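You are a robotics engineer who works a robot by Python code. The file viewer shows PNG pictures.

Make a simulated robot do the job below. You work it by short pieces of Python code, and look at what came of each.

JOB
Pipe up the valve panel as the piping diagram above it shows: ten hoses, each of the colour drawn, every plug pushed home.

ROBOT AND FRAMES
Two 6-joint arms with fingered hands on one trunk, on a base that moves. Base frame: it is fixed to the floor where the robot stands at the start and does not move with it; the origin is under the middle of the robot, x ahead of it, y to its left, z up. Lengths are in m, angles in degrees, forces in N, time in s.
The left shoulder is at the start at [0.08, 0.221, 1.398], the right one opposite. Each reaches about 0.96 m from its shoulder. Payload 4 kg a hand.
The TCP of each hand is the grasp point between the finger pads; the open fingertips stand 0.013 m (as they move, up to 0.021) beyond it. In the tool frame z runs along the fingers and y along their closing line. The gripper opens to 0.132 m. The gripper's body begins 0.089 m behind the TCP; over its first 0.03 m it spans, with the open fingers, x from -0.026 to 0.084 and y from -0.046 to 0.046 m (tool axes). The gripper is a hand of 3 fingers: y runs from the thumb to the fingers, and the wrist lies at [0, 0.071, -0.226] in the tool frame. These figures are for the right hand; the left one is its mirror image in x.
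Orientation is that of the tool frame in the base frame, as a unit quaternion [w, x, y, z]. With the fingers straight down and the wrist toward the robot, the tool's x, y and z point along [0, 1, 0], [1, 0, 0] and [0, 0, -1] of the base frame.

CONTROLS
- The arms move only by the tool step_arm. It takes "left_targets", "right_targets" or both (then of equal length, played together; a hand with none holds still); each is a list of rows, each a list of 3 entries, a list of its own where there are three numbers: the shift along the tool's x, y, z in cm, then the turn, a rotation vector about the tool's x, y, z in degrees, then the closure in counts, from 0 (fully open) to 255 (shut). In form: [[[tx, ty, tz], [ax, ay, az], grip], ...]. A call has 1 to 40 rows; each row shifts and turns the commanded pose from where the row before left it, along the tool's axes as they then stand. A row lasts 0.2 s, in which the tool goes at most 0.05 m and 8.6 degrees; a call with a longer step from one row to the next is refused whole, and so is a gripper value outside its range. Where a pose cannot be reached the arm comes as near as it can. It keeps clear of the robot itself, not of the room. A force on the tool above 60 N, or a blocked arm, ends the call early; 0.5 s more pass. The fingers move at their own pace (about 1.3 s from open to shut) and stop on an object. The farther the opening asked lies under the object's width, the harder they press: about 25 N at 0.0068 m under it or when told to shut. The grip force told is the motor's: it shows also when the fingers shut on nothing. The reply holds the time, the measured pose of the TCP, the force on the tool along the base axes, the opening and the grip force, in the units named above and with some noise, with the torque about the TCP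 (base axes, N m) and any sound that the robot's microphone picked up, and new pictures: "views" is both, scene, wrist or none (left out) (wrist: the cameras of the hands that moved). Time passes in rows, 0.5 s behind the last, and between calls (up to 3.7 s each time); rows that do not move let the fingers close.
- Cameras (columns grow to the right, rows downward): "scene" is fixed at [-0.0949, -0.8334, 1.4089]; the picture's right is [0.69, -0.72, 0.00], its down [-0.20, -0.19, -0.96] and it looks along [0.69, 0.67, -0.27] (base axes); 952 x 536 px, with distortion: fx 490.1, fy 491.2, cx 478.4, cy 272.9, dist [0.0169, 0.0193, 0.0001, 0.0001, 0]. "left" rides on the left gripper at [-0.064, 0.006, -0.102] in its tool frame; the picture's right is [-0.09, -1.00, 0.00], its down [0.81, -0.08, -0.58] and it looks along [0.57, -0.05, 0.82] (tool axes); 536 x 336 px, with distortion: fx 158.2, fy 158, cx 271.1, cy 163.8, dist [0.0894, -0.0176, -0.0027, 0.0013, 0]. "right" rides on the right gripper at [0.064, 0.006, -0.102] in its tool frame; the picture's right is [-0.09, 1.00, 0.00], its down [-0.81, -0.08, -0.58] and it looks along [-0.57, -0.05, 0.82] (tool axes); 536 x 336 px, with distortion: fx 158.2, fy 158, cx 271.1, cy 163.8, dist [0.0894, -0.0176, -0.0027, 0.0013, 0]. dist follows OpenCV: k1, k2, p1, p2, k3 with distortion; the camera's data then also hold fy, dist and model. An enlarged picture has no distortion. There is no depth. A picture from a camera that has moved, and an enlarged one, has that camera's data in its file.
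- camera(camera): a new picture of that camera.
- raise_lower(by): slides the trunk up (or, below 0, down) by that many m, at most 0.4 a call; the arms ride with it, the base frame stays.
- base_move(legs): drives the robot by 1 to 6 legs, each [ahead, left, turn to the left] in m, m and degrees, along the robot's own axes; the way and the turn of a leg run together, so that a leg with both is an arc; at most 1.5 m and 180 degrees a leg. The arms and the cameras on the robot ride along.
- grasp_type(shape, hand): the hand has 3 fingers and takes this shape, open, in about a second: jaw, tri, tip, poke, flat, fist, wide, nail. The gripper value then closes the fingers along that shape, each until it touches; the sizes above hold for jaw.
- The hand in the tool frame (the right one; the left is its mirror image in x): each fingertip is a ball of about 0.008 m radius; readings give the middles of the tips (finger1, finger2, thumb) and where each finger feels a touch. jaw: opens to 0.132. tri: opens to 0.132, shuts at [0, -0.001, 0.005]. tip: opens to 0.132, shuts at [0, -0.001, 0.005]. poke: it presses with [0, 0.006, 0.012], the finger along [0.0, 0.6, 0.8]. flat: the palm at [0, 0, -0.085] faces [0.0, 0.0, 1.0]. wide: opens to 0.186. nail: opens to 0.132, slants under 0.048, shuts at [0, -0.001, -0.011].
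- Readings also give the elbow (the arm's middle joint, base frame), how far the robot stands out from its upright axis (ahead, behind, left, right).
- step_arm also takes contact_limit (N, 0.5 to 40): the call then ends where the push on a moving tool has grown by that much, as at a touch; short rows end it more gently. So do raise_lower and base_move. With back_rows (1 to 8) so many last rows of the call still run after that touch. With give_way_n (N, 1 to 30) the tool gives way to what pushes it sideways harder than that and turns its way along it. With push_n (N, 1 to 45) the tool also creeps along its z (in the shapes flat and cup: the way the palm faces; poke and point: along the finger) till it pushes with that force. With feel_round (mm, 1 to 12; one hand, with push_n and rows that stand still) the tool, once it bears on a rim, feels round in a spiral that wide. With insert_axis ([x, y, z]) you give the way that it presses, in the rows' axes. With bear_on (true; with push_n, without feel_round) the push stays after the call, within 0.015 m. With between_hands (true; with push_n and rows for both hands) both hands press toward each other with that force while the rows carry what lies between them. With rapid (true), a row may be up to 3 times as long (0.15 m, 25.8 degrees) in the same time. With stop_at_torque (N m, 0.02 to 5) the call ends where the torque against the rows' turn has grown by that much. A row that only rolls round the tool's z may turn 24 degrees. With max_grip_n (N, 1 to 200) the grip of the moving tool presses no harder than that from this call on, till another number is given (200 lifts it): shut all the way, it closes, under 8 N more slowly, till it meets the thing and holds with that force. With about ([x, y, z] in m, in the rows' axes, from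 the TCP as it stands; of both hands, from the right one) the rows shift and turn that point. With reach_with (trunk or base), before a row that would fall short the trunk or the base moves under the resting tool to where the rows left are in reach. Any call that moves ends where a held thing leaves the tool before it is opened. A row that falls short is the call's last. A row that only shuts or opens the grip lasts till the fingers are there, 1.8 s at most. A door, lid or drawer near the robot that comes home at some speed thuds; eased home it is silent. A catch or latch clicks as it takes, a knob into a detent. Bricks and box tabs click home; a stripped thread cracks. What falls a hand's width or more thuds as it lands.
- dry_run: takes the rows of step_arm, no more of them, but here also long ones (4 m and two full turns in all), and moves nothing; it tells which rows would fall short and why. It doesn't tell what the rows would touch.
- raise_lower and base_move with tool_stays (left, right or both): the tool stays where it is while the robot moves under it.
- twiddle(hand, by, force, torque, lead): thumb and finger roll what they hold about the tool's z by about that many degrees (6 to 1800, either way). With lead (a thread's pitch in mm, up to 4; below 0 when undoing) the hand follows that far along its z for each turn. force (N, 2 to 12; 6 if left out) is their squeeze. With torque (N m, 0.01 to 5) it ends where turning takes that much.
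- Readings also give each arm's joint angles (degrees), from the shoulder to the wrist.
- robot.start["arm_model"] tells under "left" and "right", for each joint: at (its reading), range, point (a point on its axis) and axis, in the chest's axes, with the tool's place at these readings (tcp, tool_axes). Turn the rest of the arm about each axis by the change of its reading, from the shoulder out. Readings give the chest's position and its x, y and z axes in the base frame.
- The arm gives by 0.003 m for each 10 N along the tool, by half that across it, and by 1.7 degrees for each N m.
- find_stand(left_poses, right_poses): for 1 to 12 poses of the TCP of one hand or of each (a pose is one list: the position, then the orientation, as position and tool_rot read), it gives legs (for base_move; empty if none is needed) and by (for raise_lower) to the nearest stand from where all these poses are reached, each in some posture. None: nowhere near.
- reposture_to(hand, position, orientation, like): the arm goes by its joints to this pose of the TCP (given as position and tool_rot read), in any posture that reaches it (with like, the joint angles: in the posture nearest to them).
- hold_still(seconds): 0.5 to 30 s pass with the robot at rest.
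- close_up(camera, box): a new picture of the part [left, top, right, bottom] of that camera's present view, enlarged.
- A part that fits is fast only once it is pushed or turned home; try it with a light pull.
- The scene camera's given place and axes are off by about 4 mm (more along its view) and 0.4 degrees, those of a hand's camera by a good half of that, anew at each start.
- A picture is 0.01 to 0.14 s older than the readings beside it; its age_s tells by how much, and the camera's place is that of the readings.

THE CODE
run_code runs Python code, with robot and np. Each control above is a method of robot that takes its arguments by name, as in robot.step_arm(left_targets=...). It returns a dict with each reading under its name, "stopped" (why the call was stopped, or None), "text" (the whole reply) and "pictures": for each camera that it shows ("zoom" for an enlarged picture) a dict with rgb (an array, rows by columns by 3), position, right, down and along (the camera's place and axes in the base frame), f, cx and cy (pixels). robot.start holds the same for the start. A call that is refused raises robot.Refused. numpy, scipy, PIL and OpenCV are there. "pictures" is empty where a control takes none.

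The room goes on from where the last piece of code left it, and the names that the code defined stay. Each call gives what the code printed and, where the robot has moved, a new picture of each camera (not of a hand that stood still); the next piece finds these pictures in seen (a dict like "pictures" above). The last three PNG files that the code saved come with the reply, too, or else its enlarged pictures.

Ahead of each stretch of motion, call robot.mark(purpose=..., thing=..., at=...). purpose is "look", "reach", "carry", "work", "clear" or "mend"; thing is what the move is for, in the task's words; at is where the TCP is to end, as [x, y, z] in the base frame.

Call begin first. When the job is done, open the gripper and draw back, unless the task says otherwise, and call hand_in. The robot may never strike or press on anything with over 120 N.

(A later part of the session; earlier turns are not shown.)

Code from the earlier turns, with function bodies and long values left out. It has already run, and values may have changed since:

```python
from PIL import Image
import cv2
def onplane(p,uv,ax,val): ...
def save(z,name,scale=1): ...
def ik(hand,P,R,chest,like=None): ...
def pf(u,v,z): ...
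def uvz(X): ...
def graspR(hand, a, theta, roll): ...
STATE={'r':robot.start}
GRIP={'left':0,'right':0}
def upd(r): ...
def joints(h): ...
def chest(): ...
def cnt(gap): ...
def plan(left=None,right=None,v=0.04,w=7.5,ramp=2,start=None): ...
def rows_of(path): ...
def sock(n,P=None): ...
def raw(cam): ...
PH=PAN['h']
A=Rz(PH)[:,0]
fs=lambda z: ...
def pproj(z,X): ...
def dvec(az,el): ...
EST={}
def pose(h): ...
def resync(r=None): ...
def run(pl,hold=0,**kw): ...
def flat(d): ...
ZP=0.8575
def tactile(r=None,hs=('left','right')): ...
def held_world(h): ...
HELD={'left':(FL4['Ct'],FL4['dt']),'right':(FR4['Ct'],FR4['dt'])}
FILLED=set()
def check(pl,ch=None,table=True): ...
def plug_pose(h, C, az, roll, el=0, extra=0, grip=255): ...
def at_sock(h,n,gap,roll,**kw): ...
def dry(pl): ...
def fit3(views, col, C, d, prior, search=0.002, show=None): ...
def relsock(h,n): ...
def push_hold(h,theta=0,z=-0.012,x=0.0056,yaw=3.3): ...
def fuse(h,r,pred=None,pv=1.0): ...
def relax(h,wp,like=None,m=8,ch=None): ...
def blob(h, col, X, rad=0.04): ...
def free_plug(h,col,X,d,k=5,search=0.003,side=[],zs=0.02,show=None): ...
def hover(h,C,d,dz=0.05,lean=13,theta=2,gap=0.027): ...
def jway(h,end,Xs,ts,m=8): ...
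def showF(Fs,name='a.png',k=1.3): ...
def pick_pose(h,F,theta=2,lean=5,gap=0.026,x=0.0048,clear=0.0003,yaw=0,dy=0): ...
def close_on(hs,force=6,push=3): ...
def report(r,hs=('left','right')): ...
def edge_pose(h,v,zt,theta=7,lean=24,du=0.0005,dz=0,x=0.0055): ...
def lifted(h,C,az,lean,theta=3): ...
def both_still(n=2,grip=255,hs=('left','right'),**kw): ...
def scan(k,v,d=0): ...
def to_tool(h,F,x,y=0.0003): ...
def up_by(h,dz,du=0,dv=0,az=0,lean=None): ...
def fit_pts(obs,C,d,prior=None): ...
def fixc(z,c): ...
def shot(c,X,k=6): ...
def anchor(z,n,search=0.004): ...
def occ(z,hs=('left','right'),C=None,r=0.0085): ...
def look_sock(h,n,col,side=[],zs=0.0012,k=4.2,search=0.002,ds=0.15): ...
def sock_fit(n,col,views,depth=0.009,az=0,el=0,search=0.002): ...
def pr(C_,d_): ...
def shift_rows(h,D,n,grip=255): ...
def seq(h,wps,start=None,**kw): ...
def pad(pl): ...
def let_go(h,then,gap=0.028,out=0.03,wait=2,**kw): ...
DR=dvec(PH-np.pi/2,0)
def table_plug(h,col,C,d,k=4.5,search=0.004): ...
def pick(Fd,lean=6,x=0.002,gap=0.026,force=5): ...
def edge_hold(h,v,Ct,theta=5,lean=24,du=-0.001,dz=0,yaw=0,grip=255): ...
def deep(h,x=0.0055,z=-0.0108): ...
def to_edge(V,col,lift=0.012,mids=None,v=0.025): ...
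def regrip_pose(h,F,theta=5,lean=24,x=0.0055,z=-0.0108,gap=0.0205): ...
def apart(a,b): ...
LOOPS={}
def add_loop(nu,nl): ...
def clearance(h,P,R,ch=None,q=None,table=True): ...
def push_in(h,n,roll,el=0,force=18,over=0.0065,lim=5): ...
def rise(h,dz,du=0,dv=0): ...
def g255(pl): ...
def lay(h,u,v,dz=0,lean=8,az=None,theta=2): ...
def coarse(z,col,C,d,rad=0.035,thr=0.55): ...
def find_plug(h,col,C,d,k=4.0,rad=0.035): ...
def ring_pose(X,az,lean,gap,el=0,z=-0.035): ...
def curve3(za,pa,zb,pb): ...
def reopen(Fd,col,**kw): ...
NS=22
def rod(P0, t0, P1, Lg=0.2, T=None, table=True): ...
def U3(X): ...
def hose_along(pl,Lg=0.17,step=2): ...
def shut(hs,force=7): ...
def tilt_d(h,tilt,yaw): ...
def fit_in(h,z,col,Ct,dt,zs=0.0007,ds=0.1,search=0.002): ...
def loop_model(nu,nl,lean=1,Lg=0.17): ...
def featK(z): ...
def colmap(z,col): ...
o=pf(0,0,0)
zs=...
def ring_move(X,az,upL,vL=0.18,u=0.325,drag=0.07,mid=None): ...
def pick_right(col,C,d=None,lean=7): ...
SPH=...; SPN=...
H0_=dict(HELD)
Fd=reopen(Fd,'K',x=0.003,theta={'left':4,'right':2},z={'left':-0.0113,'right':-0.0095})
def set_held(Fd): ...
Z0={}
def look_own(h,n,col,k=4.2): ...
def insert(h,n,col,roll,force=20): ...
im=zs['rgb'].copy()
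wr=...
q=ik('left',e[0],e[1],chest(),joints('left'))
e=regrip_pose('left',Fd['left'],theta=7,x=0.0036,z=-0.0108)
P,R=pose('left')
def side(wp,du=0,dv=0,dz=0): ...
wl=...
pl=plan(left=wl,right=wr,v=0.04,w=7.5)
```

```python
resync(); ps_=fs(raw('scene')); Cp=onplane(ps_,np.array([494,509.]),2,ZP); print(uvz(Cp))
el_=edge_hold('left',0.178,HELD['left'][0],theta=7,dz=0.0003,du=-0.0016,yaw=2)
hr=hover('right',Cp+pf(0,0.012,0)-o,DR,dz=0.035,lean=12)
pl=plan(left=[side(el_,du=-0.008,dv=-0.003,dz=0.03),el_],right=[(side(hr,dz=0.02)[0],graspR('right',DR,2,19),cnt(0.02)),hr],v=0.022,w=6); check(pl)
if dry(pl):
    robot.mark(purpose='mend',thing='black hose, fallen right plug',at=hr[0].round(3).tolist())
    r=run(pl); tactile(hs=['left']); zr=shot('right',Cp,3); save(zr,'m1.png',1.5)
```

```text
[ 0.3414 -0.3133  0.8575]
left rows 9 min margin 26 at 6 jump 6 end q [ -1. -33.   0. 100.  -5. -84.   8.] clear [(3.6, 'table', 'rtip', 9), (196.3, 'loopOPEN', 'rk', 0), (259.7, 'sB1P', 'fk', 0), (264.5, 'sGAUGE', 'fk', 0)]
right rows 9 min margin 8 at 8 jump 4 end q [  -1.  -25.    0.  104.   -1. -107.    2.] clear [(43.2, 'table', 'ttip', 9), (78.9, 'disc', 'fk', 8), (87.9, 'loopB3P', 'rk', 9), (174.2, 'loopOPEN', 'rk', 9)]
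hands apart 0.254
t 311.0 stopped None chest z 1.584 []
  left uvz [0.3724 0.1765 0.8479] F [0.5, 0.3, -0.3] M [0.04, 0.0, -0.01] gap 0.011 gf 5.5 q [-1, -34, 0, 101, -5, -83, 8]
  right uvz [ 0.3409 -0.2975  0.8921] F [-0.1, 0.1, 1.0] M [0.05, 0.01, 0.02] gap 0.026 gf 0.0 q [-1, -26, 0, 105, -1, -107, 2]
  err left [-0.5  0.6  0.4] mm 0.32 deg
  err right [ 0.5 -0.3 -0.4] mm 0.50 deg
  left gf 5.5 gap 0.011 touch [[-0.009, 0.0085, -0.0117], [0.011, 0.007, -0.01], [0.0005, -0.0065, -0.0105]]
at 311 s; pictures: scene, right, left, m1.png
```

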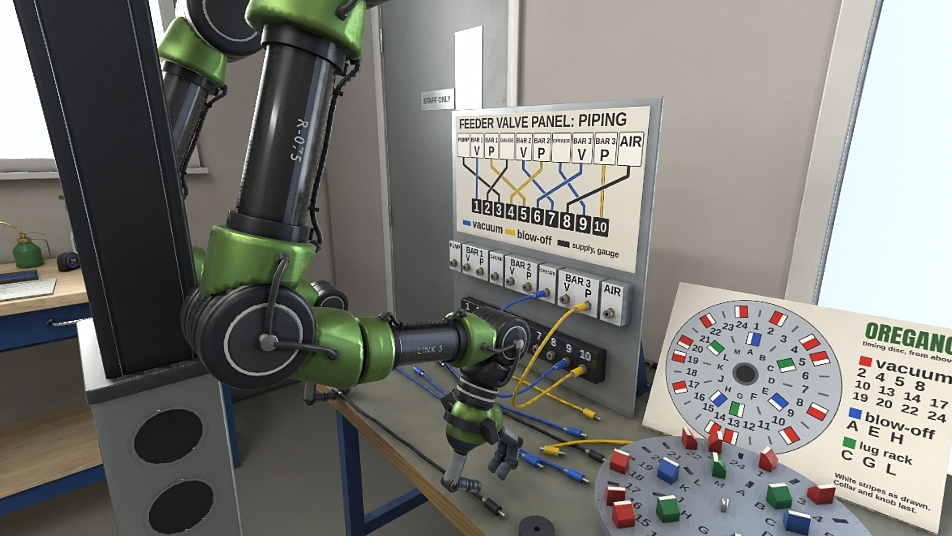

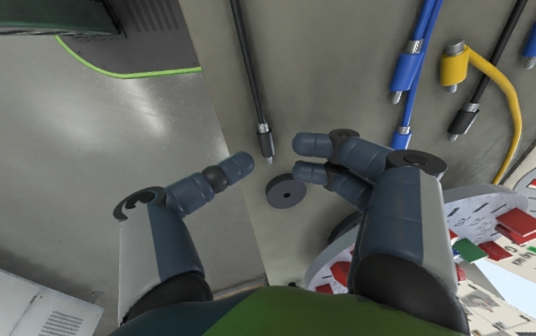

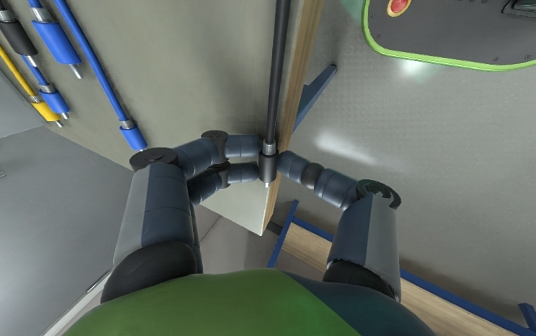

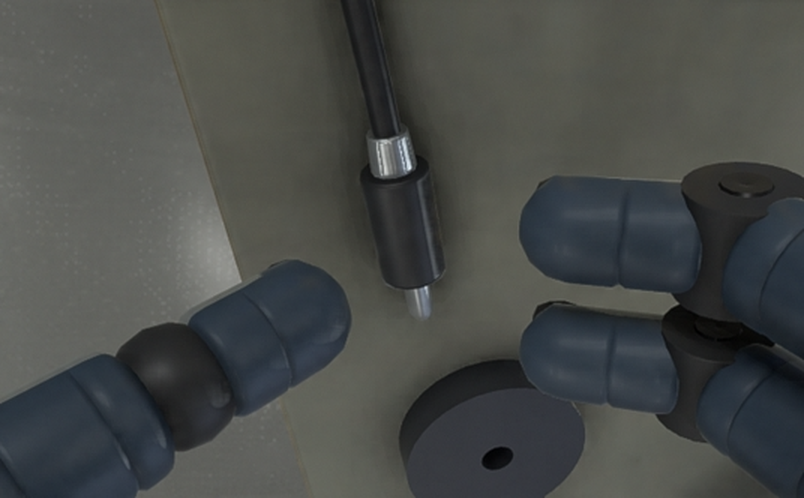

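```python
Fr,ok=pick_right('K',onplane(zr,np.array([403,230])/1.5,2,ZP)); Fs=[Fr]
if ok:
    Fl=table_plug('left','K',held_world('left')[0],held_world('left')[1],search=0.002); Fs.append(Fl)
    Fd=to_edge({'right':uvz(Fl['C'])[1]-0.4874},'K',lift=0.008); Fs+=list(Fd.values()); Fd['left']=Fl
showF(Fs,'m1.png',1.1)
```

```text
right table plug [ 0.3393 -0.3162  0.8575] az -86.5 moved [ 0.1 -1.9 -0. ] tool [-17.3  -5.6  35. ] [34] rms 0.85
at 311 s; pictures: m1.png
```

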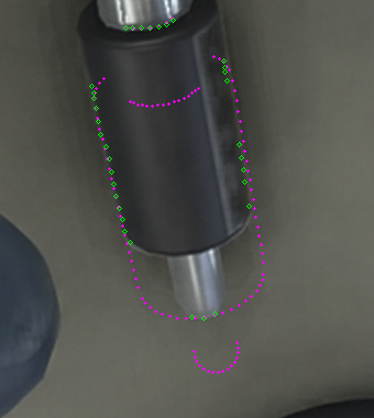

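```python
def table_plug(h,col,C,d,k=4.5,search=0.004,z=None,offs=(0,),quiet=False):
    z=z or shot(h,C,k); d=flat(d); P,R=pose(h); best=None
    oc=[(pproj(z,P+R@T)[0],0.009*z['f']/((P+R@T-z['position'])@z['along'])) for T in np.array(STATE['r'][h+'_fingertips'])]
    pr=lambda C_,d_:np.r_[(C_[2]-ZP)/0.0001,d_[2]/0.01,(C_-C)[:2]/0.02,(d_-d)[:2]/0.3]
    for s in offs:
        F=fit3([(z,oc,range(7),1)],col,np.r_[(C+d*s)[:2],ZP],d,pr,search=search); F=fit3([(z,oc,range(8),1)],col,F['C'],F['d'],pr,search=0.0014); F['sc']=F['n'][0]-15*F['rms']
        if best is None or F['sc']>best['sc']: best=F
        if F['n'][0]>=78 and F['rms']<1: break
    F=best; F['Ct']=R.T@(F['C']-P); F['dt']=R.T@F['d']; F['z']=z
    print(h,'table plug',uvz(F['C']),'az %.1f'%np.degrees(np.arctan2(F['d'][1],F['d'][0])-PH),'moved',((F['C']-C)*1000).round(1),'tool',(F['Ct']*1000).round(1),F['n'],'rms %.2f'%F['rms']); return F
def find_plug(h,col,C,d,k=4.0,rad=0.035):
    z=shot(h,C,k); C1,d1=coarse(z,col,C,d,rad); return table_plug(h,col,C1,d1,search=0.003,offs=(0,-0.004,0.004,-0.008,0.008))
Fr,ok=pick_right('K',onplane(zr,np.array([403,230])/1.5,2,ZP)); Fs=[Fr]
if ok:
    Fl=table_plug('left','K',held_world('left')[0],held_world('left')[1],search=0.002); Fs.append(Fl)
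    Fd=to_edge({'right':uvz(Fl['C'])[1]-0.4874},'K',lift=0.008); Fs+=list(Fd.values()); Fd['left']=Fl
showF(Fs,'m1.png',1.1)
```

```text
right table plug [ 0.3398 -0.3076  0.8574] az -87.2 moved [ 0.4  3.  -0.1] tool [-8.7 -6.2 34.6] [86] rms 0.69
right rows 4 min margin 8 at 0 jump 5 end q [   1.  -19.    0.   93.   -4. -106.   -3.] clear [(3.2, 'table', 'ttip', 4), (73.1, 'disc', 'fk', 2), (87.6, 'loopB3P', 'rk', 0), (170.9, 'loopOPEN', 'rk', 3)]
hands apart 0.296
t 312.3 stopped None chest z 1.5841 []
  right uvz [ 0.3389 -0.3058  0.8512] F [-0.4, 0.4, 0.6] M [0.03, 0.01, 0.03] gap 0.0257 gf 0.1 q [1, -20, 0, 94, -4, -106, -4]
  err right [-0.1 -0.1  0.2] mm 0.35 deg
right table plug [ 0.3397 -0.3079  0.8574] az -87.4 moved [ 0.1 -0.3 -0. ] tool [-2.2 -0.2 -6.1] [86] rms 0.65
t 314.4 stopped None chest z 1.5841 ['left_mean force: [0.14, -0.19, -0.22]', 'right_mean force: [-0.07, 0.3, 3.15]']
  right uvz [ 0.3387 -0.3058  0.8506] F [-0.7, -0.3, 3.0] M [0.0, -0.02, 0.01] gap 0.0093 gf 4.5 q [1, -20, 0, 94, -4, -106, -4]
  right gf 4.5 gap 0.0093 touch [[0.0106, 0.0068, -0.0077], [-0.012, 0.0067, -0.007], [-0.0003, -0.0056, -0.0112]]
left table plug [0.3763 0.1789 0.8574] az 93.1 moved [ 0.4  0.2 -0.8] tool [ 3.8  0.3 -9.9] [57] rms 0.54
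right rows 5 min margin 9 at 0 jump 7 end q [  1. -34.   0. 102.  -2. -84.   2.] clear [(2.7, 'table', 'ttip', 0), (69.4, 'disc', 'fk', 5), (95.9, 'loopB3P', 'rk', 0), (170.9, 'loopOPEN', 'rk', 0)]
hands apart 0.296
t 315.9 stopped None chest z 1.5841 []
  right uvz [ 0.3738 -0.3072  0.8521] F [-0.5, 0.2, 1.1] M [0.02, 0.04, -0.02] gap 0.0089 gf 5.6 q [2, -35, 0, 102, -2, -83, 1]
  err right [ 0.3 -0.5 -0.1] mm 0.21 deg
  right gf 5.6 gap 0.0089 touch [[0.0109, 0.0056, -0.0081], [-0.0089, 0.0059, -0.0062], [0.0006, -0.0062, -0.0104]]
right table plug [ 0.376  -0.309   0.8575] az -93.6 moved [ 0.8 -0.6 -0. ] tool [-2.1  0.3 -5.6] [53] rms 0.76
at 316 s; pictures: scene, right, m1.png
```

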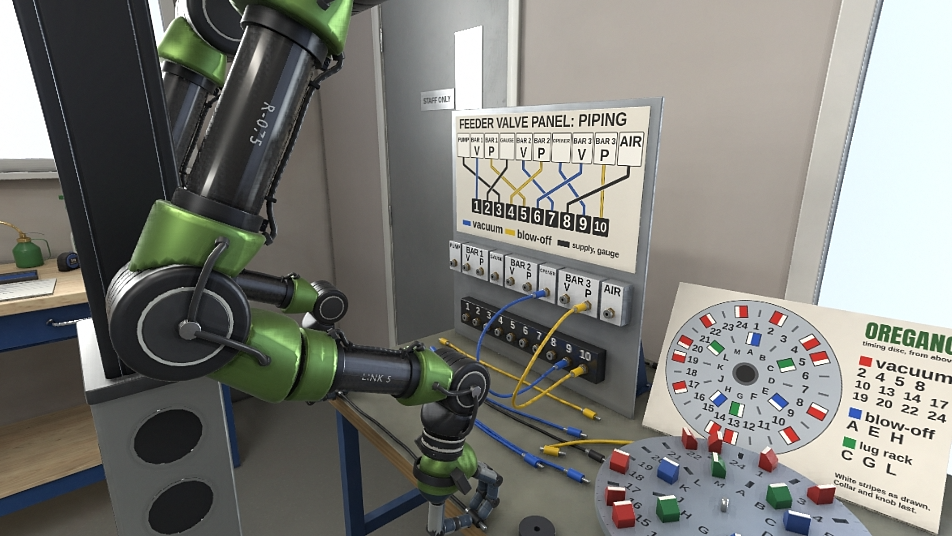

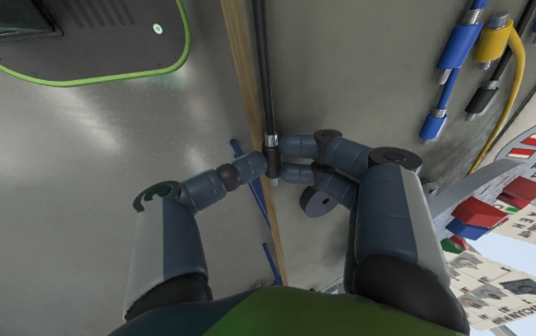

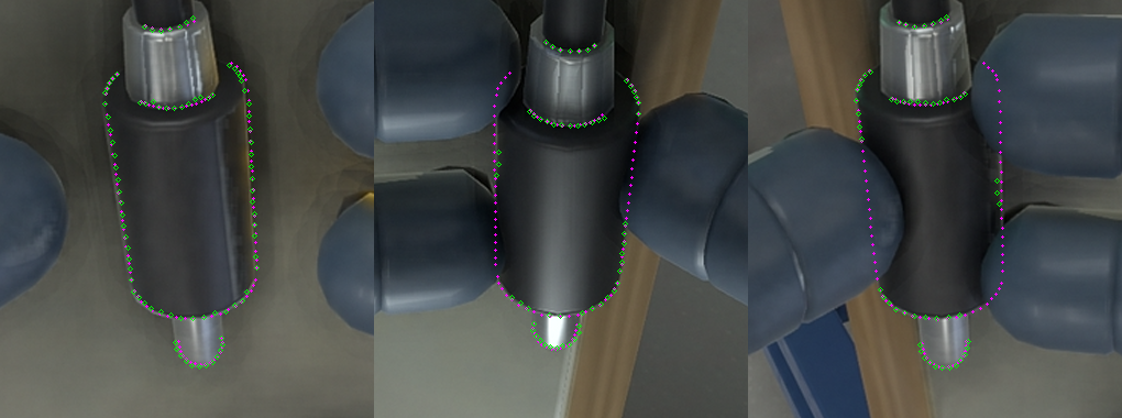

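```python
Fd=reopen(Fd,'K',x={'left':0.0027,'right':0.002},theta={'left':4.5,'right':4.5},z={'left':-0.011,'right':-0.0119}); showF(list(Fd.values()),'m1.png'); set_held(Fd)
def PP(h,u,v,z,az,roll,el=0,m=7): return relax(h,plug_pose(h,pf(u,v,z),az,roll,el=el),m=m)
wr=[PP('right',0.368,-0.303,0.895,-92,27,7),PP('right',0.27,-0.305,1.02,-75,42,16),PP('right',0.135,-0.28,1.085,-35,36,13),at_sock('right','AIR',0.03,12,el=4),at_sock('right','AIR',0.007,7)]
wl=[PP('left',0.368,0.173,0.895,92,27,5),PP('left',0.345,0.14,1.0,88,42,8),PP('left',0.335,0.08,1.07,65,52,8),PP('left',0.32,0.05,1.10,52,58,5),PP('left',0.315,0.04,1.105,50,60,5)]
pl=plan(left=wl,right=wr,v=0.033,w=6.5); check(pl); print(dry(pl))
def hose_along(pl,cl='left',Lg=0.135,step=2):
    T=None; ot='right' if cl=='left' else 'left'
    for i in range(2,len(pl[cl]),step):
        (Pl,Rl,_),(Pr,Rr,_)=pl[cl][i],pl[ot][i]; dl=Rl@HELD[cl][1]; dr=Rr@HELD[ot][1]; a=Pl+Rl@HELD[cl][0]-dl*0.021; b=Pr+Rr@HELD[ot][0]-dr*0.019
        X,T,M,Fp=rod(a,-dl,b,Lg,T); p=U3(X); dd=min([(np.linalg.norm(p[:,None]-L[None],axis=2).min(),k) for k,L in LOOPS.items()])
        print(i,'span %.3f'%np.linalg.norm(a-b),'mid',p[NS//2].round(3),'M tool',(Rl.T@M*1000).round(0),'loop %.3f %s'%dd)
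hose_along(pl,'right')
```

```text
t 317.8 stopped None chest z 1.584 []
  right uvz [ 0.3716 -0.3084  0.8462] F [0.2, -0.1, 0.0] M [-0.03, 0.01, -0.04] gap 0.0211 gf 0.1 q [-1, -34, 0, 100, -2, -83, 8]
  left uvz [0.3718 0.177  0.8471] F [0.4, -0.8, 0.1] M [-0.03, -0.03, 0.01] gap 0.02 gf 0.1 q [4, -34, 0, 101, -4, -83, 3]
  err right [-0.1 -0.2 -0.1] mm 0.07 deg
  err left [ 0.  -0.3  0. ] mm 0.13 deg
right table plug [ 0.3756 -0.309   0.8574] az -94.1 moved [ 0.6 -0.1 -0.1] tool [ -1.8   1.  -11.7] [89] rms 0.55
left table plug [0.3762 0.1784 0.8574] az 93.7 moved [-0.1 -0.4 -0.1] tool [  2.5   0.2 -11. ] [85] rms 0.65
left rows 22 min margin 8 at 19 jump 7 end q [-30. -50.   0. 139.  -6. -68.  -5.] clear [(3.8, 'table', 'rtip', 0), (221.5, 'loopOPEN', 'ttip', 22), (272.7, 'loopB3P', 'rdj', 22), (282.0, 'pOPEN', 'fdj', 22)]
right rows 22 min margin 9 at 22 jump 11 end q [ -10.   16.    0.   90.  -35. -106.  -88.] clear [(-0.1, 'pB3P', 'fdj', 22), (2.9, 'table', 'rtip', 0), (4.7, 'loopB3P', 'rdj', 22), (14.8, 'sB3P', 'fdj', 22)]
hands apart 0.259
True
2 span 0.438 mid [ 0.342 -0.063  0.856] M tool [  0. -10.  -0.] loop 0.165 OPEN
4 span 0.428 mid [ 0.353 -0.068  0.877] M tool [ -0. -12.  -6.] loop 0.138 B3P
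6 span 0.421 mid [ 0.332 -0.077  0.91 ] M tool [ -0. -12.  -8.] loop 0.104 B3P
8 span 0.410 mid [ 0.313 -0.086  0.934] M tool [ -1. -13.  -9.] loop 0.078 B3P
10 span 0.396 mid [ 0.299 -0.098  0.951] M tool [ -1. -17. -10.] loop 0.061 B3P
12 span 0.385 mid [ 0.285 -0.11   0.967] M tool [ -1. -19. -10.] loop 0.046 B3P
14 span 0.382 mid [ 0.275 -0.12   0.978] M tool [ -0. -20.  -8.] loop 0.036 B3P
16 span 0.380 mid [ 0.269 -0.126  0.985] M tool [ -0. -22.  -3.] loop 0.027 B3P
18 span 0.380 mid [ 0.263 -0.133  0.992] M tool [  0. -23.   3.] loop 0.022 B3P
20 span 0.384 mid [ 0.249 -0.143  1.005] M tool [  1. -23.   9.] loop 0.018 B3P
22 span 0.390 mid [ 0.233 -0.148  1.013] M tool [  1. -23.  11.] loop 0.012 B3P
at 318 s; pictures: scene, right, left, m1.png
```

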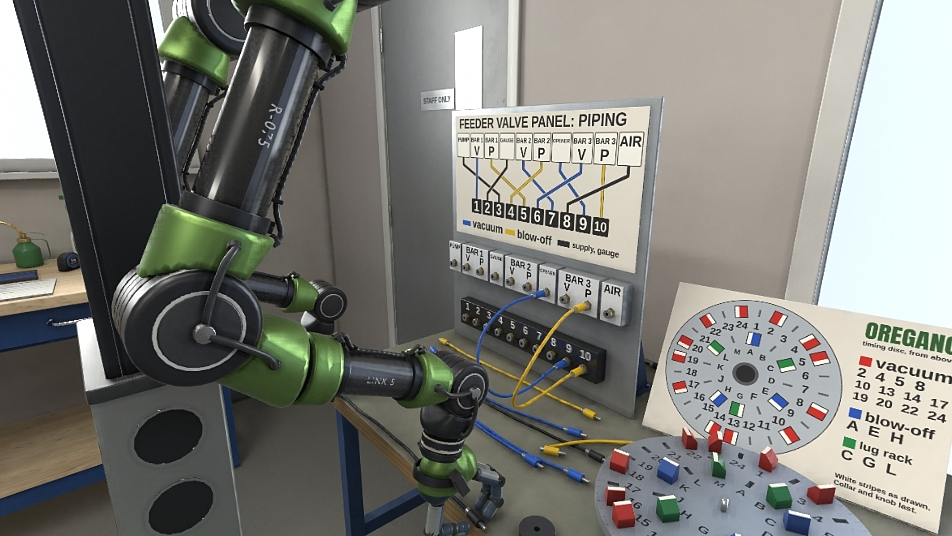

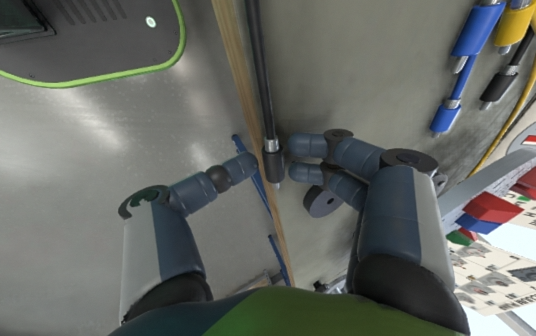

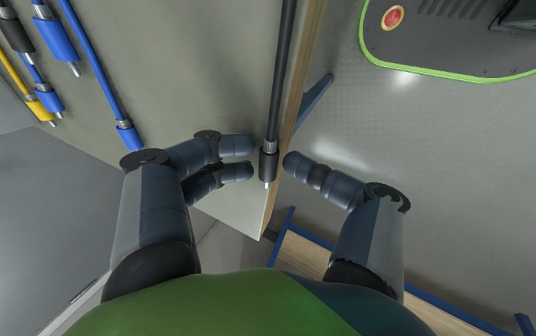

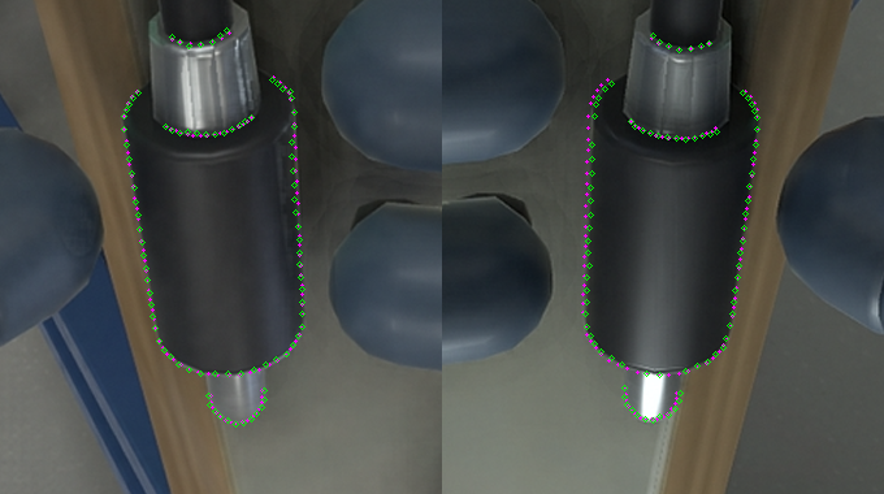

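```python
wr[-2:]=[at_sock('right','AIR',0.03,14,el=4),at_sock('right','AIR',0.007,9)]
pl=plan(left=wl,right=wr,v=0.033,w=6.5); ok=False
if shut(['left','right'],8):
    robot.mark(purpose='carry',thing='black hose to AIR',at=wr[-1][0].round(3).tolist())
    r=run(g255(pl)); tactile()
    if not r['stopped']: ok=insert('right','AIR','K',9)
    save(shot('scene',pf(0.15,-0.15,1.03),3),'m1.png',1.2)
```

```text
left gf 8.1 gap 0.0113 touch [[-0.0099, 0.0082, -0.0126], [0.0112, 0.0079, -0.0102], [0.0, -0.008, -0.0118]]
  right gf 8.2 gap 0.0116 touch [[0.0113, 0.0075, -0.0143], [-0.0111, 0.0072, -0.0125], [0.0002, -0.0066, -0.0145]]
t 323.9 stopped None chest z 1.5835 []
  left uvz [0.3074 0.0334 1.099 ] F [0.6, -0.5, -0.7] M [0.01, -0.04, -0.02] gap 0.0112 gf 7.9 q [-34, -50, 0, 139, -7, -69, -2]
  right uvz [ 0.0333 -0.2491  1.0627] F [-0.1, 0.2, 0.0] M [0.01, -0.02, -0.03] gap 0.0099 gf 7.9 q [-9, 15, 0, 92, -33, -106, -89]
  err left [ 1.   0.1 -0.1] mm 0.39 deg
  err right [ 1.2  1.1 -0.2] mm 0.19 deg
  left gf 7.9 gap 0.0112 touch [[-0.0104, 0.0084, -0.0123], [0.0113, 0.0075, -0.011], [0.0006, -0.0071, -0.0122]]
  right gf 7.9 gap 0.0099 touch [[0.011, 0.0063, -0.0139], [-0.011, 0.0057, -0.0133], [-0.0002, -0.0076, -0.0123]]
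right anchor [-0.  -0.8 -0. ] in hand [ -2.7  -0.2 -11.7] tilt 2.1 yaw -1.7 rms 0.51 [54] True
right AIR tip u,v,z mm [ 5.  -0.7  0.2] az -1.6 el 1.8
324.9 None [0.1, -0.6, 0.2] 0.0098
more 15.176973230348334
t 327.3 stopped None chest z 1.5842 []
  right uvz [ 0.0166 -0.2494  1.0615] F [-26.2, 1.9, -0.8] M [0.02, -0.23, 0.04] gap 0.0097 gf 20.0 q [-9, 20, 0, 85, -32, -105, -91]
  right gf 20.0 gap 0.0097 touch [[0.0119, 0.0081, -0.0143], [-0.0143, 0.0077, -0.007], [0.0, -0.0069, -0.0153]]
right AIR tip u,v,z mm [-12.2   0.7  -2.2] az 0.2 el -0.7
NOT in AIR
at 327 s; pictures: scene, right, left, m2.png, m1.png
```

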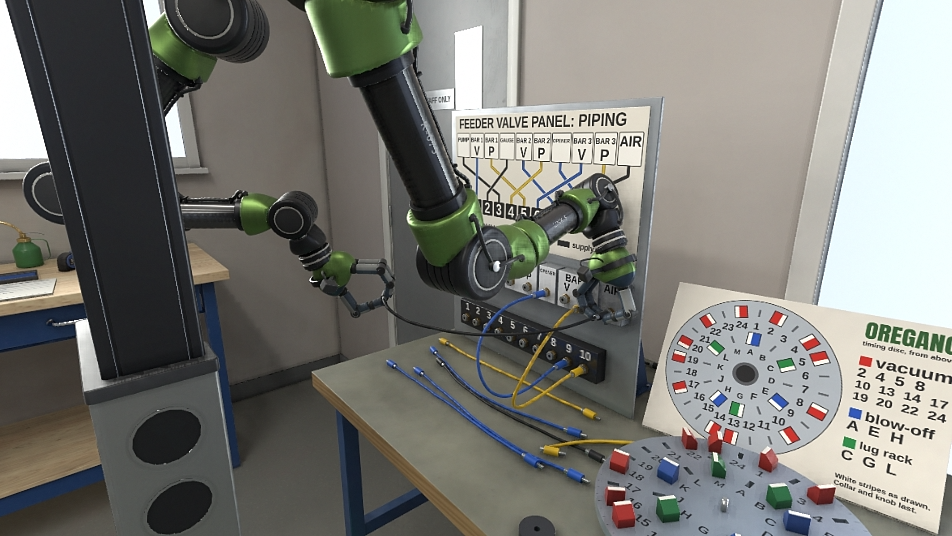

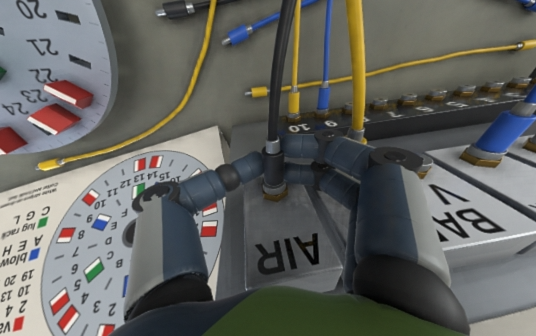

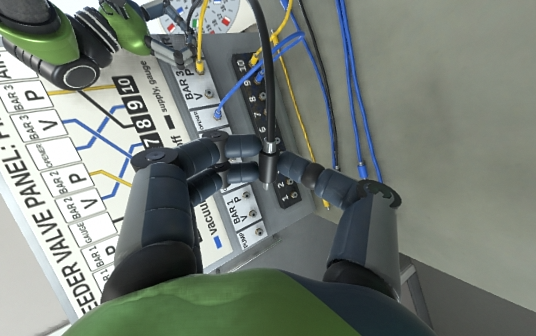

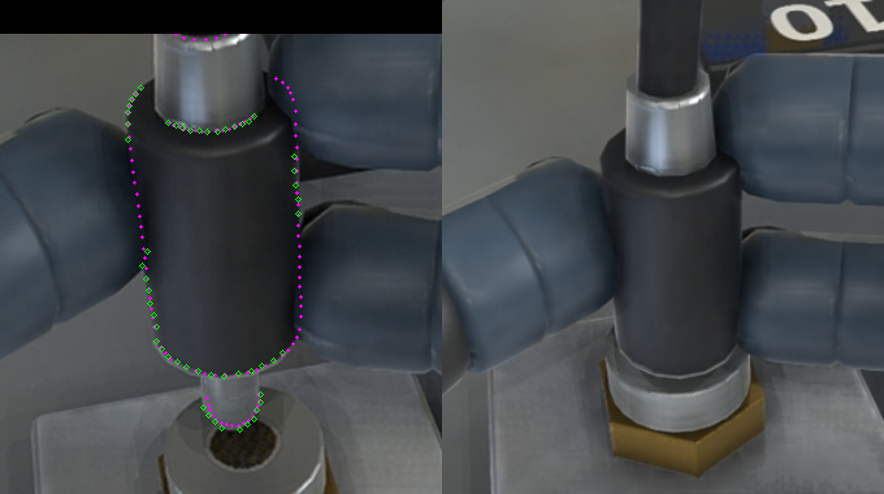

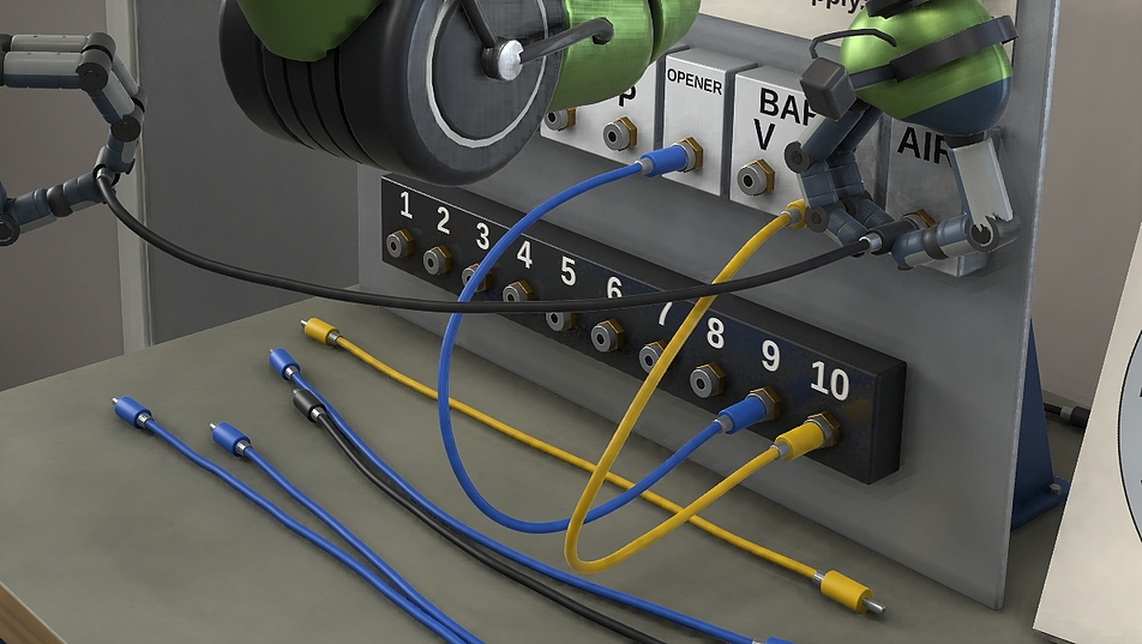

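```python
robot.mark(purpose='mend',thing='black plug in AIR',at=(pose('right')[0]-A*0.003).round(3).tolist())
r=upd(robot.step_arm(right_targets=shift_rows('right',-A*0.0112+[0,0,0.001],2)+[[[0,0,0],[0,0,0],255]]*2,max_grip_n=12)); fuse('right',r); report(r,['right']); tactile(); relsock('right','AIR')
zr=shot('right',sock('AIR')-A*0.015,4.2); F=sock_fit('AIR','K',[anchor(zr,'B3V')[0] if False else zr],depth=0.0115,search=0.0015); showF([F],'m1.png')
```

```text
t 328.2 stopped None chest z 1.584 ['left_mean force: [0.17, -0.06, 0.22]', 'right_mean force: [-8.6, -0.79, -1.86]']
  right uvz [ 0.0163 -0.2491  1.0615] F [-6.1, -1.5, -1.3] M [-0.03, -0.06, -0.05] gap 0.0099 gf 12.4 q [-9, 19, 0, 86, -32, -105, -91]
  left gf 7.5 gap 0.0109 touch [[-0.01, 0.008, -0.0119], [0.0105, 0.007, -0.0107], [-0.0002, -0.008, -0.0118]]
  right gf 12.4 gap 0.0099 touch [[0.0106, 0.0083, -0.0128], [-0.0125, 0.0066, -0.0097], [0.0002, -0.0073, -0.0143]]
right AIR tip u,v,z mm [-12.5   1.   -2. ] az 0.1 el -0.3
AIR depth 11.8 mm az -1.0 el -2.4 [48] rms 0.45
at 328 s; pictures: scene, left, m1.png
```

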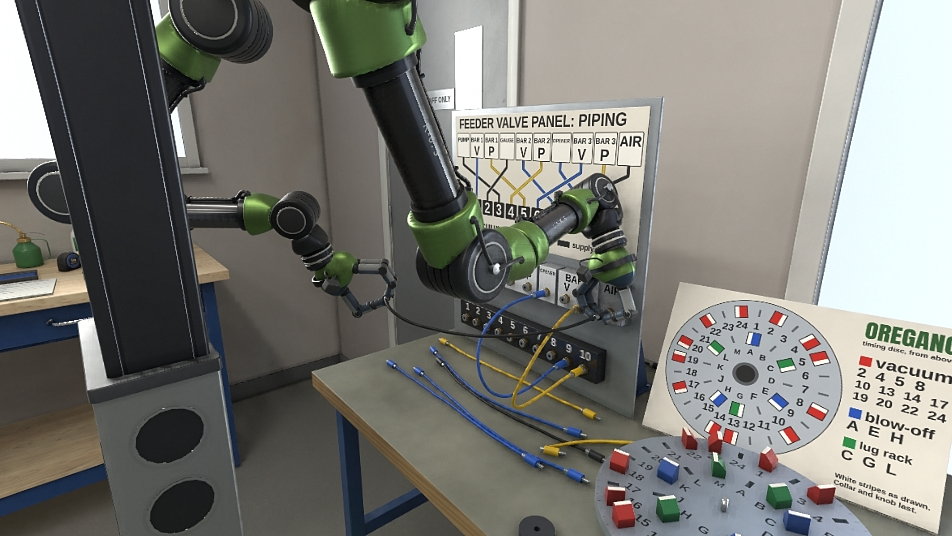

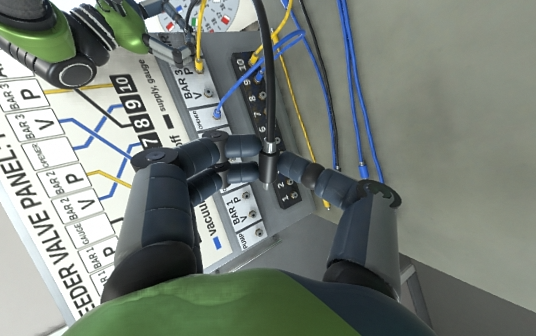

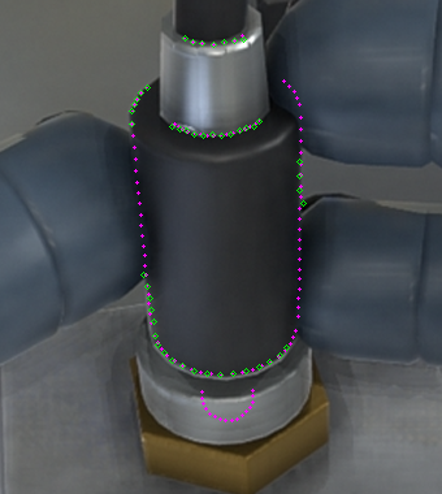

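```python
def repush(h,n,col,back=0.0045,relaxd=None,dz=0.0):
    F_=max(0,-np.array(STATE['r'][h+'_contact_force'])@A); b=F_*0.00058 if relaxd is None else relaxd; g=cnt(0.0175)
    rows=shift_rows(h,-A*b,1)+[[[0,0,0],[0,0,0],g]]+shift_rows(h,-A*back+[0,0,dz],1,g)
    r=upd(robot.step_arm(**{h+'_targets':rows})); fuse(h,r); report(r,[h])
    z=shot(h,sock(n)-A*0.015,4.2); F=sock_fit(n,col,[z],depth=0.0115,search=0.002); P,R=pose(h); print('plug in tool',(R.T@(F['C']-P)*1000).round(1))
    if F['depth']<0.008: return F,False
    robot.mark(purpose='work',thing='plug into socket '+n,at=(P+A*0.002).round(3).tolist())
    r=upd(robot.step_arm(**{h+'_targets':[[[0,0,0],[0,0,0],255]]*2+shift_rows(h,A*0.0125,3)},max_grip_n=18)); ok='snap' in r['text']; fuse(h,r); report(r,[h]); tactile()
    if ok: FILLED.add(n)
    return F,ok
F,ok=repush('right','AIR','K',relaxd=0.004,dz=0.0008); z=shot('right',sock('AIR')-A*0.015,4.2); showF([F,dict(im=cv2.resize(z['rgb'][:,120:417],(340,380)))],'m1.png')
```

```text
t 330.0 stopped None chest z 1.5835 []
  right uvz [ 0.0229 -0.2491  1.0637] F [0.8, 0.1, -0.8] M [-0.04, 0.01, 0.01] gap 0.0165 gf 0.0 q [-9, 18, 0, 88, -32, -106, -91]
AIR depth 11.8 mm az -1.3 el -1.6 [77] rms 0.51
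plug in tool [ -8.7  -0.1 -10.6]
t 332.4 stopped None chest z 1.5832 ['heard: snap']
  right uvz [ 0.0192 -0.2509  1.0608] F [-17.4, -0.5, 0.1] M [0.01, -0.22, -0.01] gap 0.0089 gf 18.2 q [-9, 19, 0, 86, -32, -105, -91]
  left gf 8.2 gap 0.0104 touch [[-0.0093, 0.0072, -0.0126], [0.0105, 0.0058, -0.0111], [0.0002, -0.0078, -0.0102]]
  right gf 18.2 gap 0.0089 touch [[0.0095, 0.0055, -0.0129], [-0.0109, 0.0079, -0.0129], [0.0002, -0.0075, -0.0128]]
at 332 s; pictures: scene, m1.png
```

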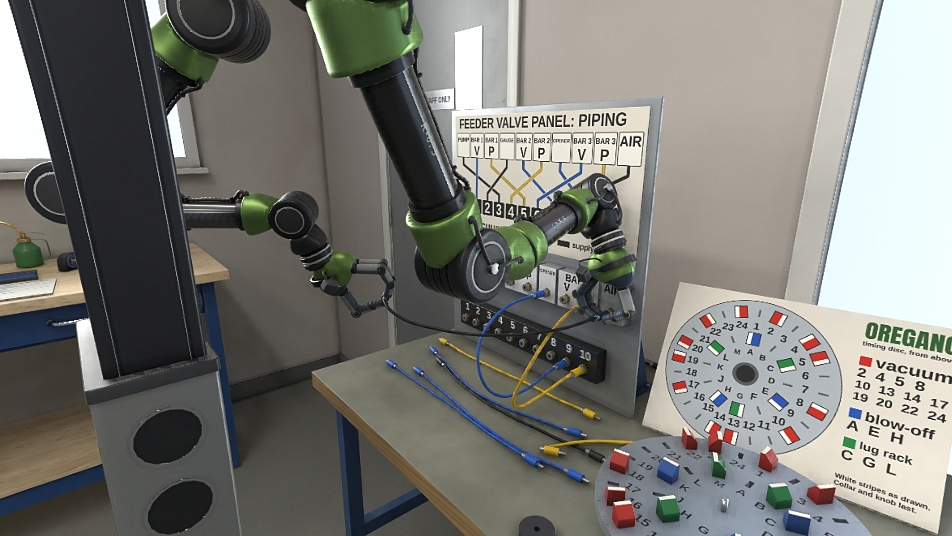

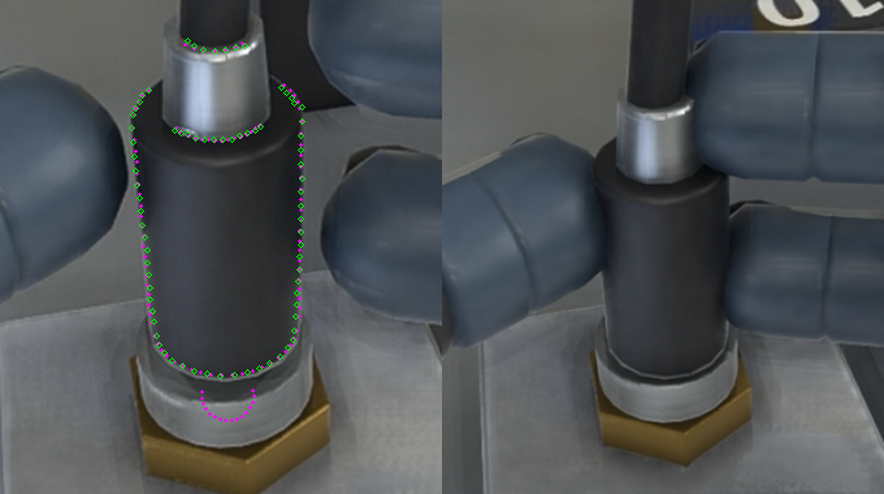

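```python
def let_go(h,then,gap=0.028,out=0.03,wait=2,**kw):
    P,R=pose(h); F=np.array(STATE['r'][h+'_contact_force']); b=max(0,-F@A)*0.00055
    n=R[:,2]-(R[:,2]@A)*A; n/=np.linalg.norm(n); g=cnt(gap)
    head=[(P+A*b,R,GRIP[h]),(P,R,255)]+[(P-A*0.002-n*0.001*(i+1),R,g) for i in range(wait)]
    g0=GRIP[h]; GRIP[h]=g; tail=seq(h,[(P-A*0.008-n*out,R,g)]+then,start=head[-1][:2],**kw); GRIP[h]=g0
    return head+tail[1:]
g=cnt(0.024)
plr=let_go('right',[relax('right',(pf(0.10,-0.30,1.12),graspR('right',A,12,32),g),m=7),relax('right',(pf(0.20,-0.33,1.04),graspR('right',dvec(PH-np.radians(50),0),5,36),g),m=8)],gap=0.022,out=0.03,v=0.03)
pll=seq('left',[PP('left',0.20,0.03,1.01,25,60),PP('left',0.095,0.005,0.948,3,64),side(at_sock('left','8',0.018,63),dv=0.03),at_sock('left','8',0.007,61)],v=0.032,w=6.5)
pl=pad({'left':pll,'right':plr}); check(pl); ok=False
if dry(pl):
    robot.mark(purpose='carry',thing='black plug to socket 8',at=pll[-1][0].round(3).tolist())
    r=run(pl,max_grip_n=7); tactile(hs=['left'])
    if not r['stopped']:
        F=look_own('left','8','K'); showF([F],'m2.png')
        e=at_sock('left','8',-0.0134,61); q=ik('left',e[0],e[1],chest(),joints('left')); cl=[c for c in clearance('left',e[0],e[1],q=q) if c[2] in('wrist','body1','body2','body3','flange1','flange2','troot') and 'loop' not in c[1]]; print(cl[:3])
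        if F['good'] and F['anch'] and F['dev']<=6.5 and np.abs(F['e'][1:]).max()<=4 and cl[0][0]>0:
            ok=push_in('left','8',61,force=20); save(shot('left',sock('8')-A*0.015,4.2),'m3.png',1.3)
    save(shot('scene',pf(0.15,-0.15,1.0),3),'m1.png',1.2)
```

```text
left rows 16 min margin 8 at 0 jump 14 end q [-13.  21.   0.  50.  22. -63. -82.] clear [(2.2, 'loopOPEN', 'cam', 15), (16.5, 's8', 'ftip', 15), (18.1, 'sB2V', 'wrist', 15), (24.4, 'sGAUGE', 'wrist', 14)]
right rows 16 min margin 4 at 11 jump 8 end q [  15.  -17.    0.  122.   -6. -104.  -54.] clear [(-4.1, 'sAIR', 'ftip', 0), (-3.0, 'pAIR', 'rtip', 0), (-1.5, 'sB3P', 'fdj', 0), (0.1, 'pB3P', 'fdj', 0)]
hands apart 0.218
t 336.9 stopped None chest z 1.5836 []
  left uvz [ 0.0336 -0.1197  0.9312] F [0.6, -0.5, 0.5] M [-0.04, 0.08, 0.0] gap 0.01 gf 7.4 q [-13, 19, 0, 53, 22, -65, -81]
  right uvz [ 0.2003 -0.3277  1.0415] F [0.1, 0.1, 0.4] M [0.01, -0.02, -0.01] gap 0.0236 gf 0.0 q [16, -19, 0, 124, -6, -103, -54]
  err left [ 1.2 -0.3  1.9] mm 0.12 deg
  err right [-0.1  2.3  1.5] mm 0.55 deg
  left gf 7.4 gap 0.01 touch [[-0.0101, 0.0077, -0.0118], [0.0108, 0.0074, -0.0098], [-0.0006, -0.0065, -0.0116]]
left anchor [0.5 0.6 0.1] in hand [  2.8   0.4 -10.3] tilt 8.6 yaw -0.2 rms 0.70 [58] True
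left 8 tip u,v,z mm [ 5.  -1.5  1.1] az -3.1 el -1.3
[(10.0, 'sB2V', 'wrist'), (14.4, 's6', 'body1'), (19.6, 'upblock', 'wrist')]
337.8 None [-1.0, -0.5, 0.1] 0.0101
more 15.031603236327902
t 340.1 stopped None chest z 1.583 []
  left uvz [ 0.0152 -0.1206  0.9279] F [-24.0, 1.1, 4.5] M [0.04, -0.3, 0.07] gap 0.0104 gf 20.2 q [-13, 22, 0, 48, 21, -60, -80]
  left gf 20.2 gap 0.0104 touch [[-0.0114, 0.0073, -0.0123], [0.0137, 0.0077, -0.0065], [-0.0003, -0.0069, -0.0118]]
left 8 tip u,v,z mm [-12.4  -1.8  -1.5] az -0.5 el 0.1
at 340 s; pictures: scene, right, left, m2.png, m3.png, m1.png
```

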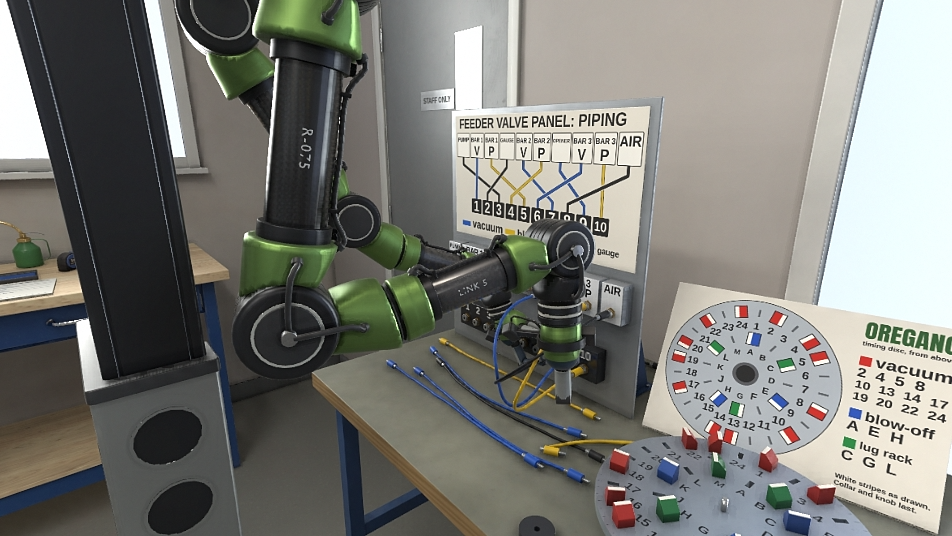

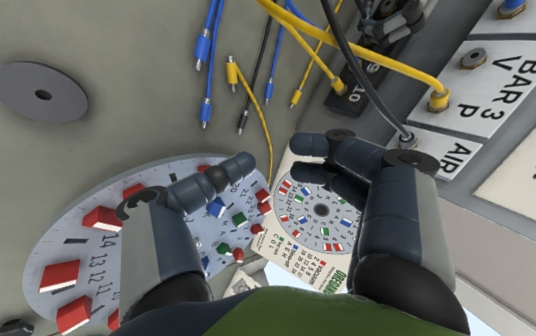

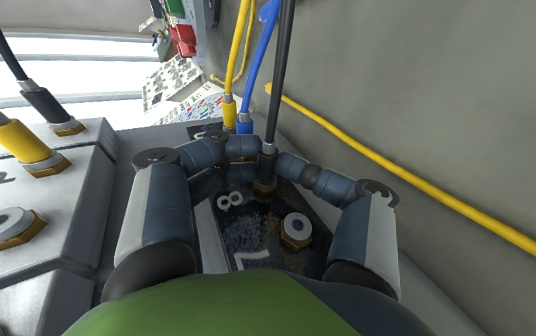

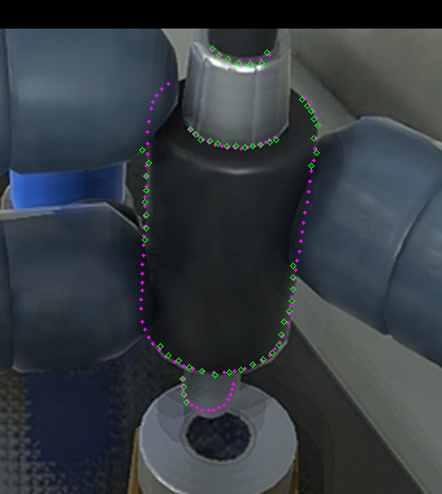

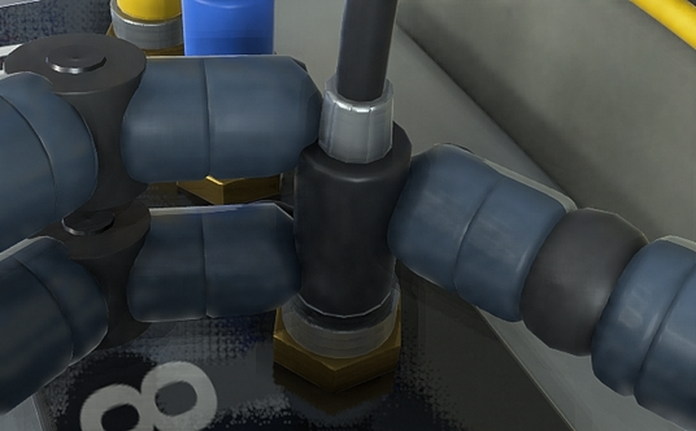

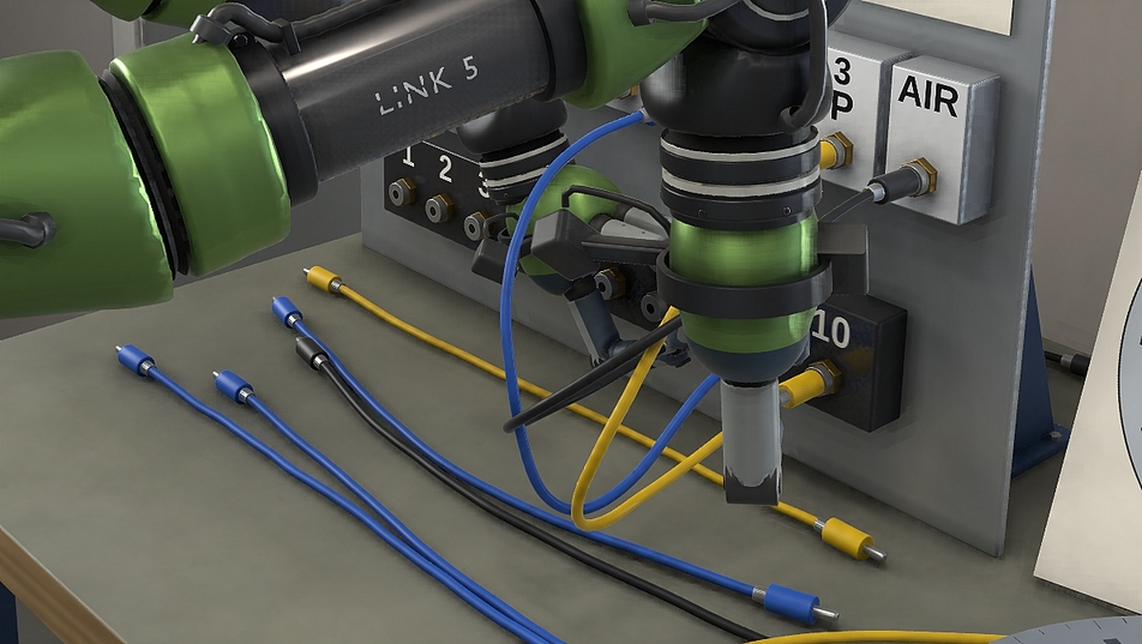

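```python
robot.mark(purpose='mend',thing='black plug in socket 8',at=(pose('left')[0]-A*0.005).round(3).tolist())
F,ok=repush('left','8','K',back=0.004,dz=0.001); z=shot('left',sock('8')-A*0.015,4.2); showF([F,dict(im=cv2.resize(z['rgb'][:,120:417],(340,380)))],'m1.png'); print(ok)
zy=shot('right',pf(0.15,-0.30,ZP),3.5); save(zy,'m2.png',2)
```

```text
t 341.5 stopped None chest z 1.5825 ['heard: snap']
  left uvz [ 0.0228 -0.1193  0.9309] F [0.0, -0.5, -0.3] M [-0.03, 0.01, -0.01] gap 0.0174 gf 0.0 q [-13, 19, 0, 53, 21, -62, -78]
8 depth 14.2 mm az 5.9 el 4.4 [66] rms 0.92
plug in tool [11.9 -0.4 -6.6]
t 343.3 stopped None chest z 1.5847 []
  left uvz [ 0.0185 -0.121   0.9306] F [-16.9, -0.9, 4.1] M [0.04, -0.15, 0.15] gap 0.0104 gf 17.8 q [-13, 21, 0, 50, 21, -61, -79]
  left gf 17.8 gap 0.0104 touch [[-0.0079, 0.0054, -0.0113], [0.0114, 0.0056, -0.0107], [0.0006, -0.0088, -0.0127]]
  right gf 0.1 gap 0.0236 touch None
False
at 343 s; pictures: scene, m1.png, m2.png
```

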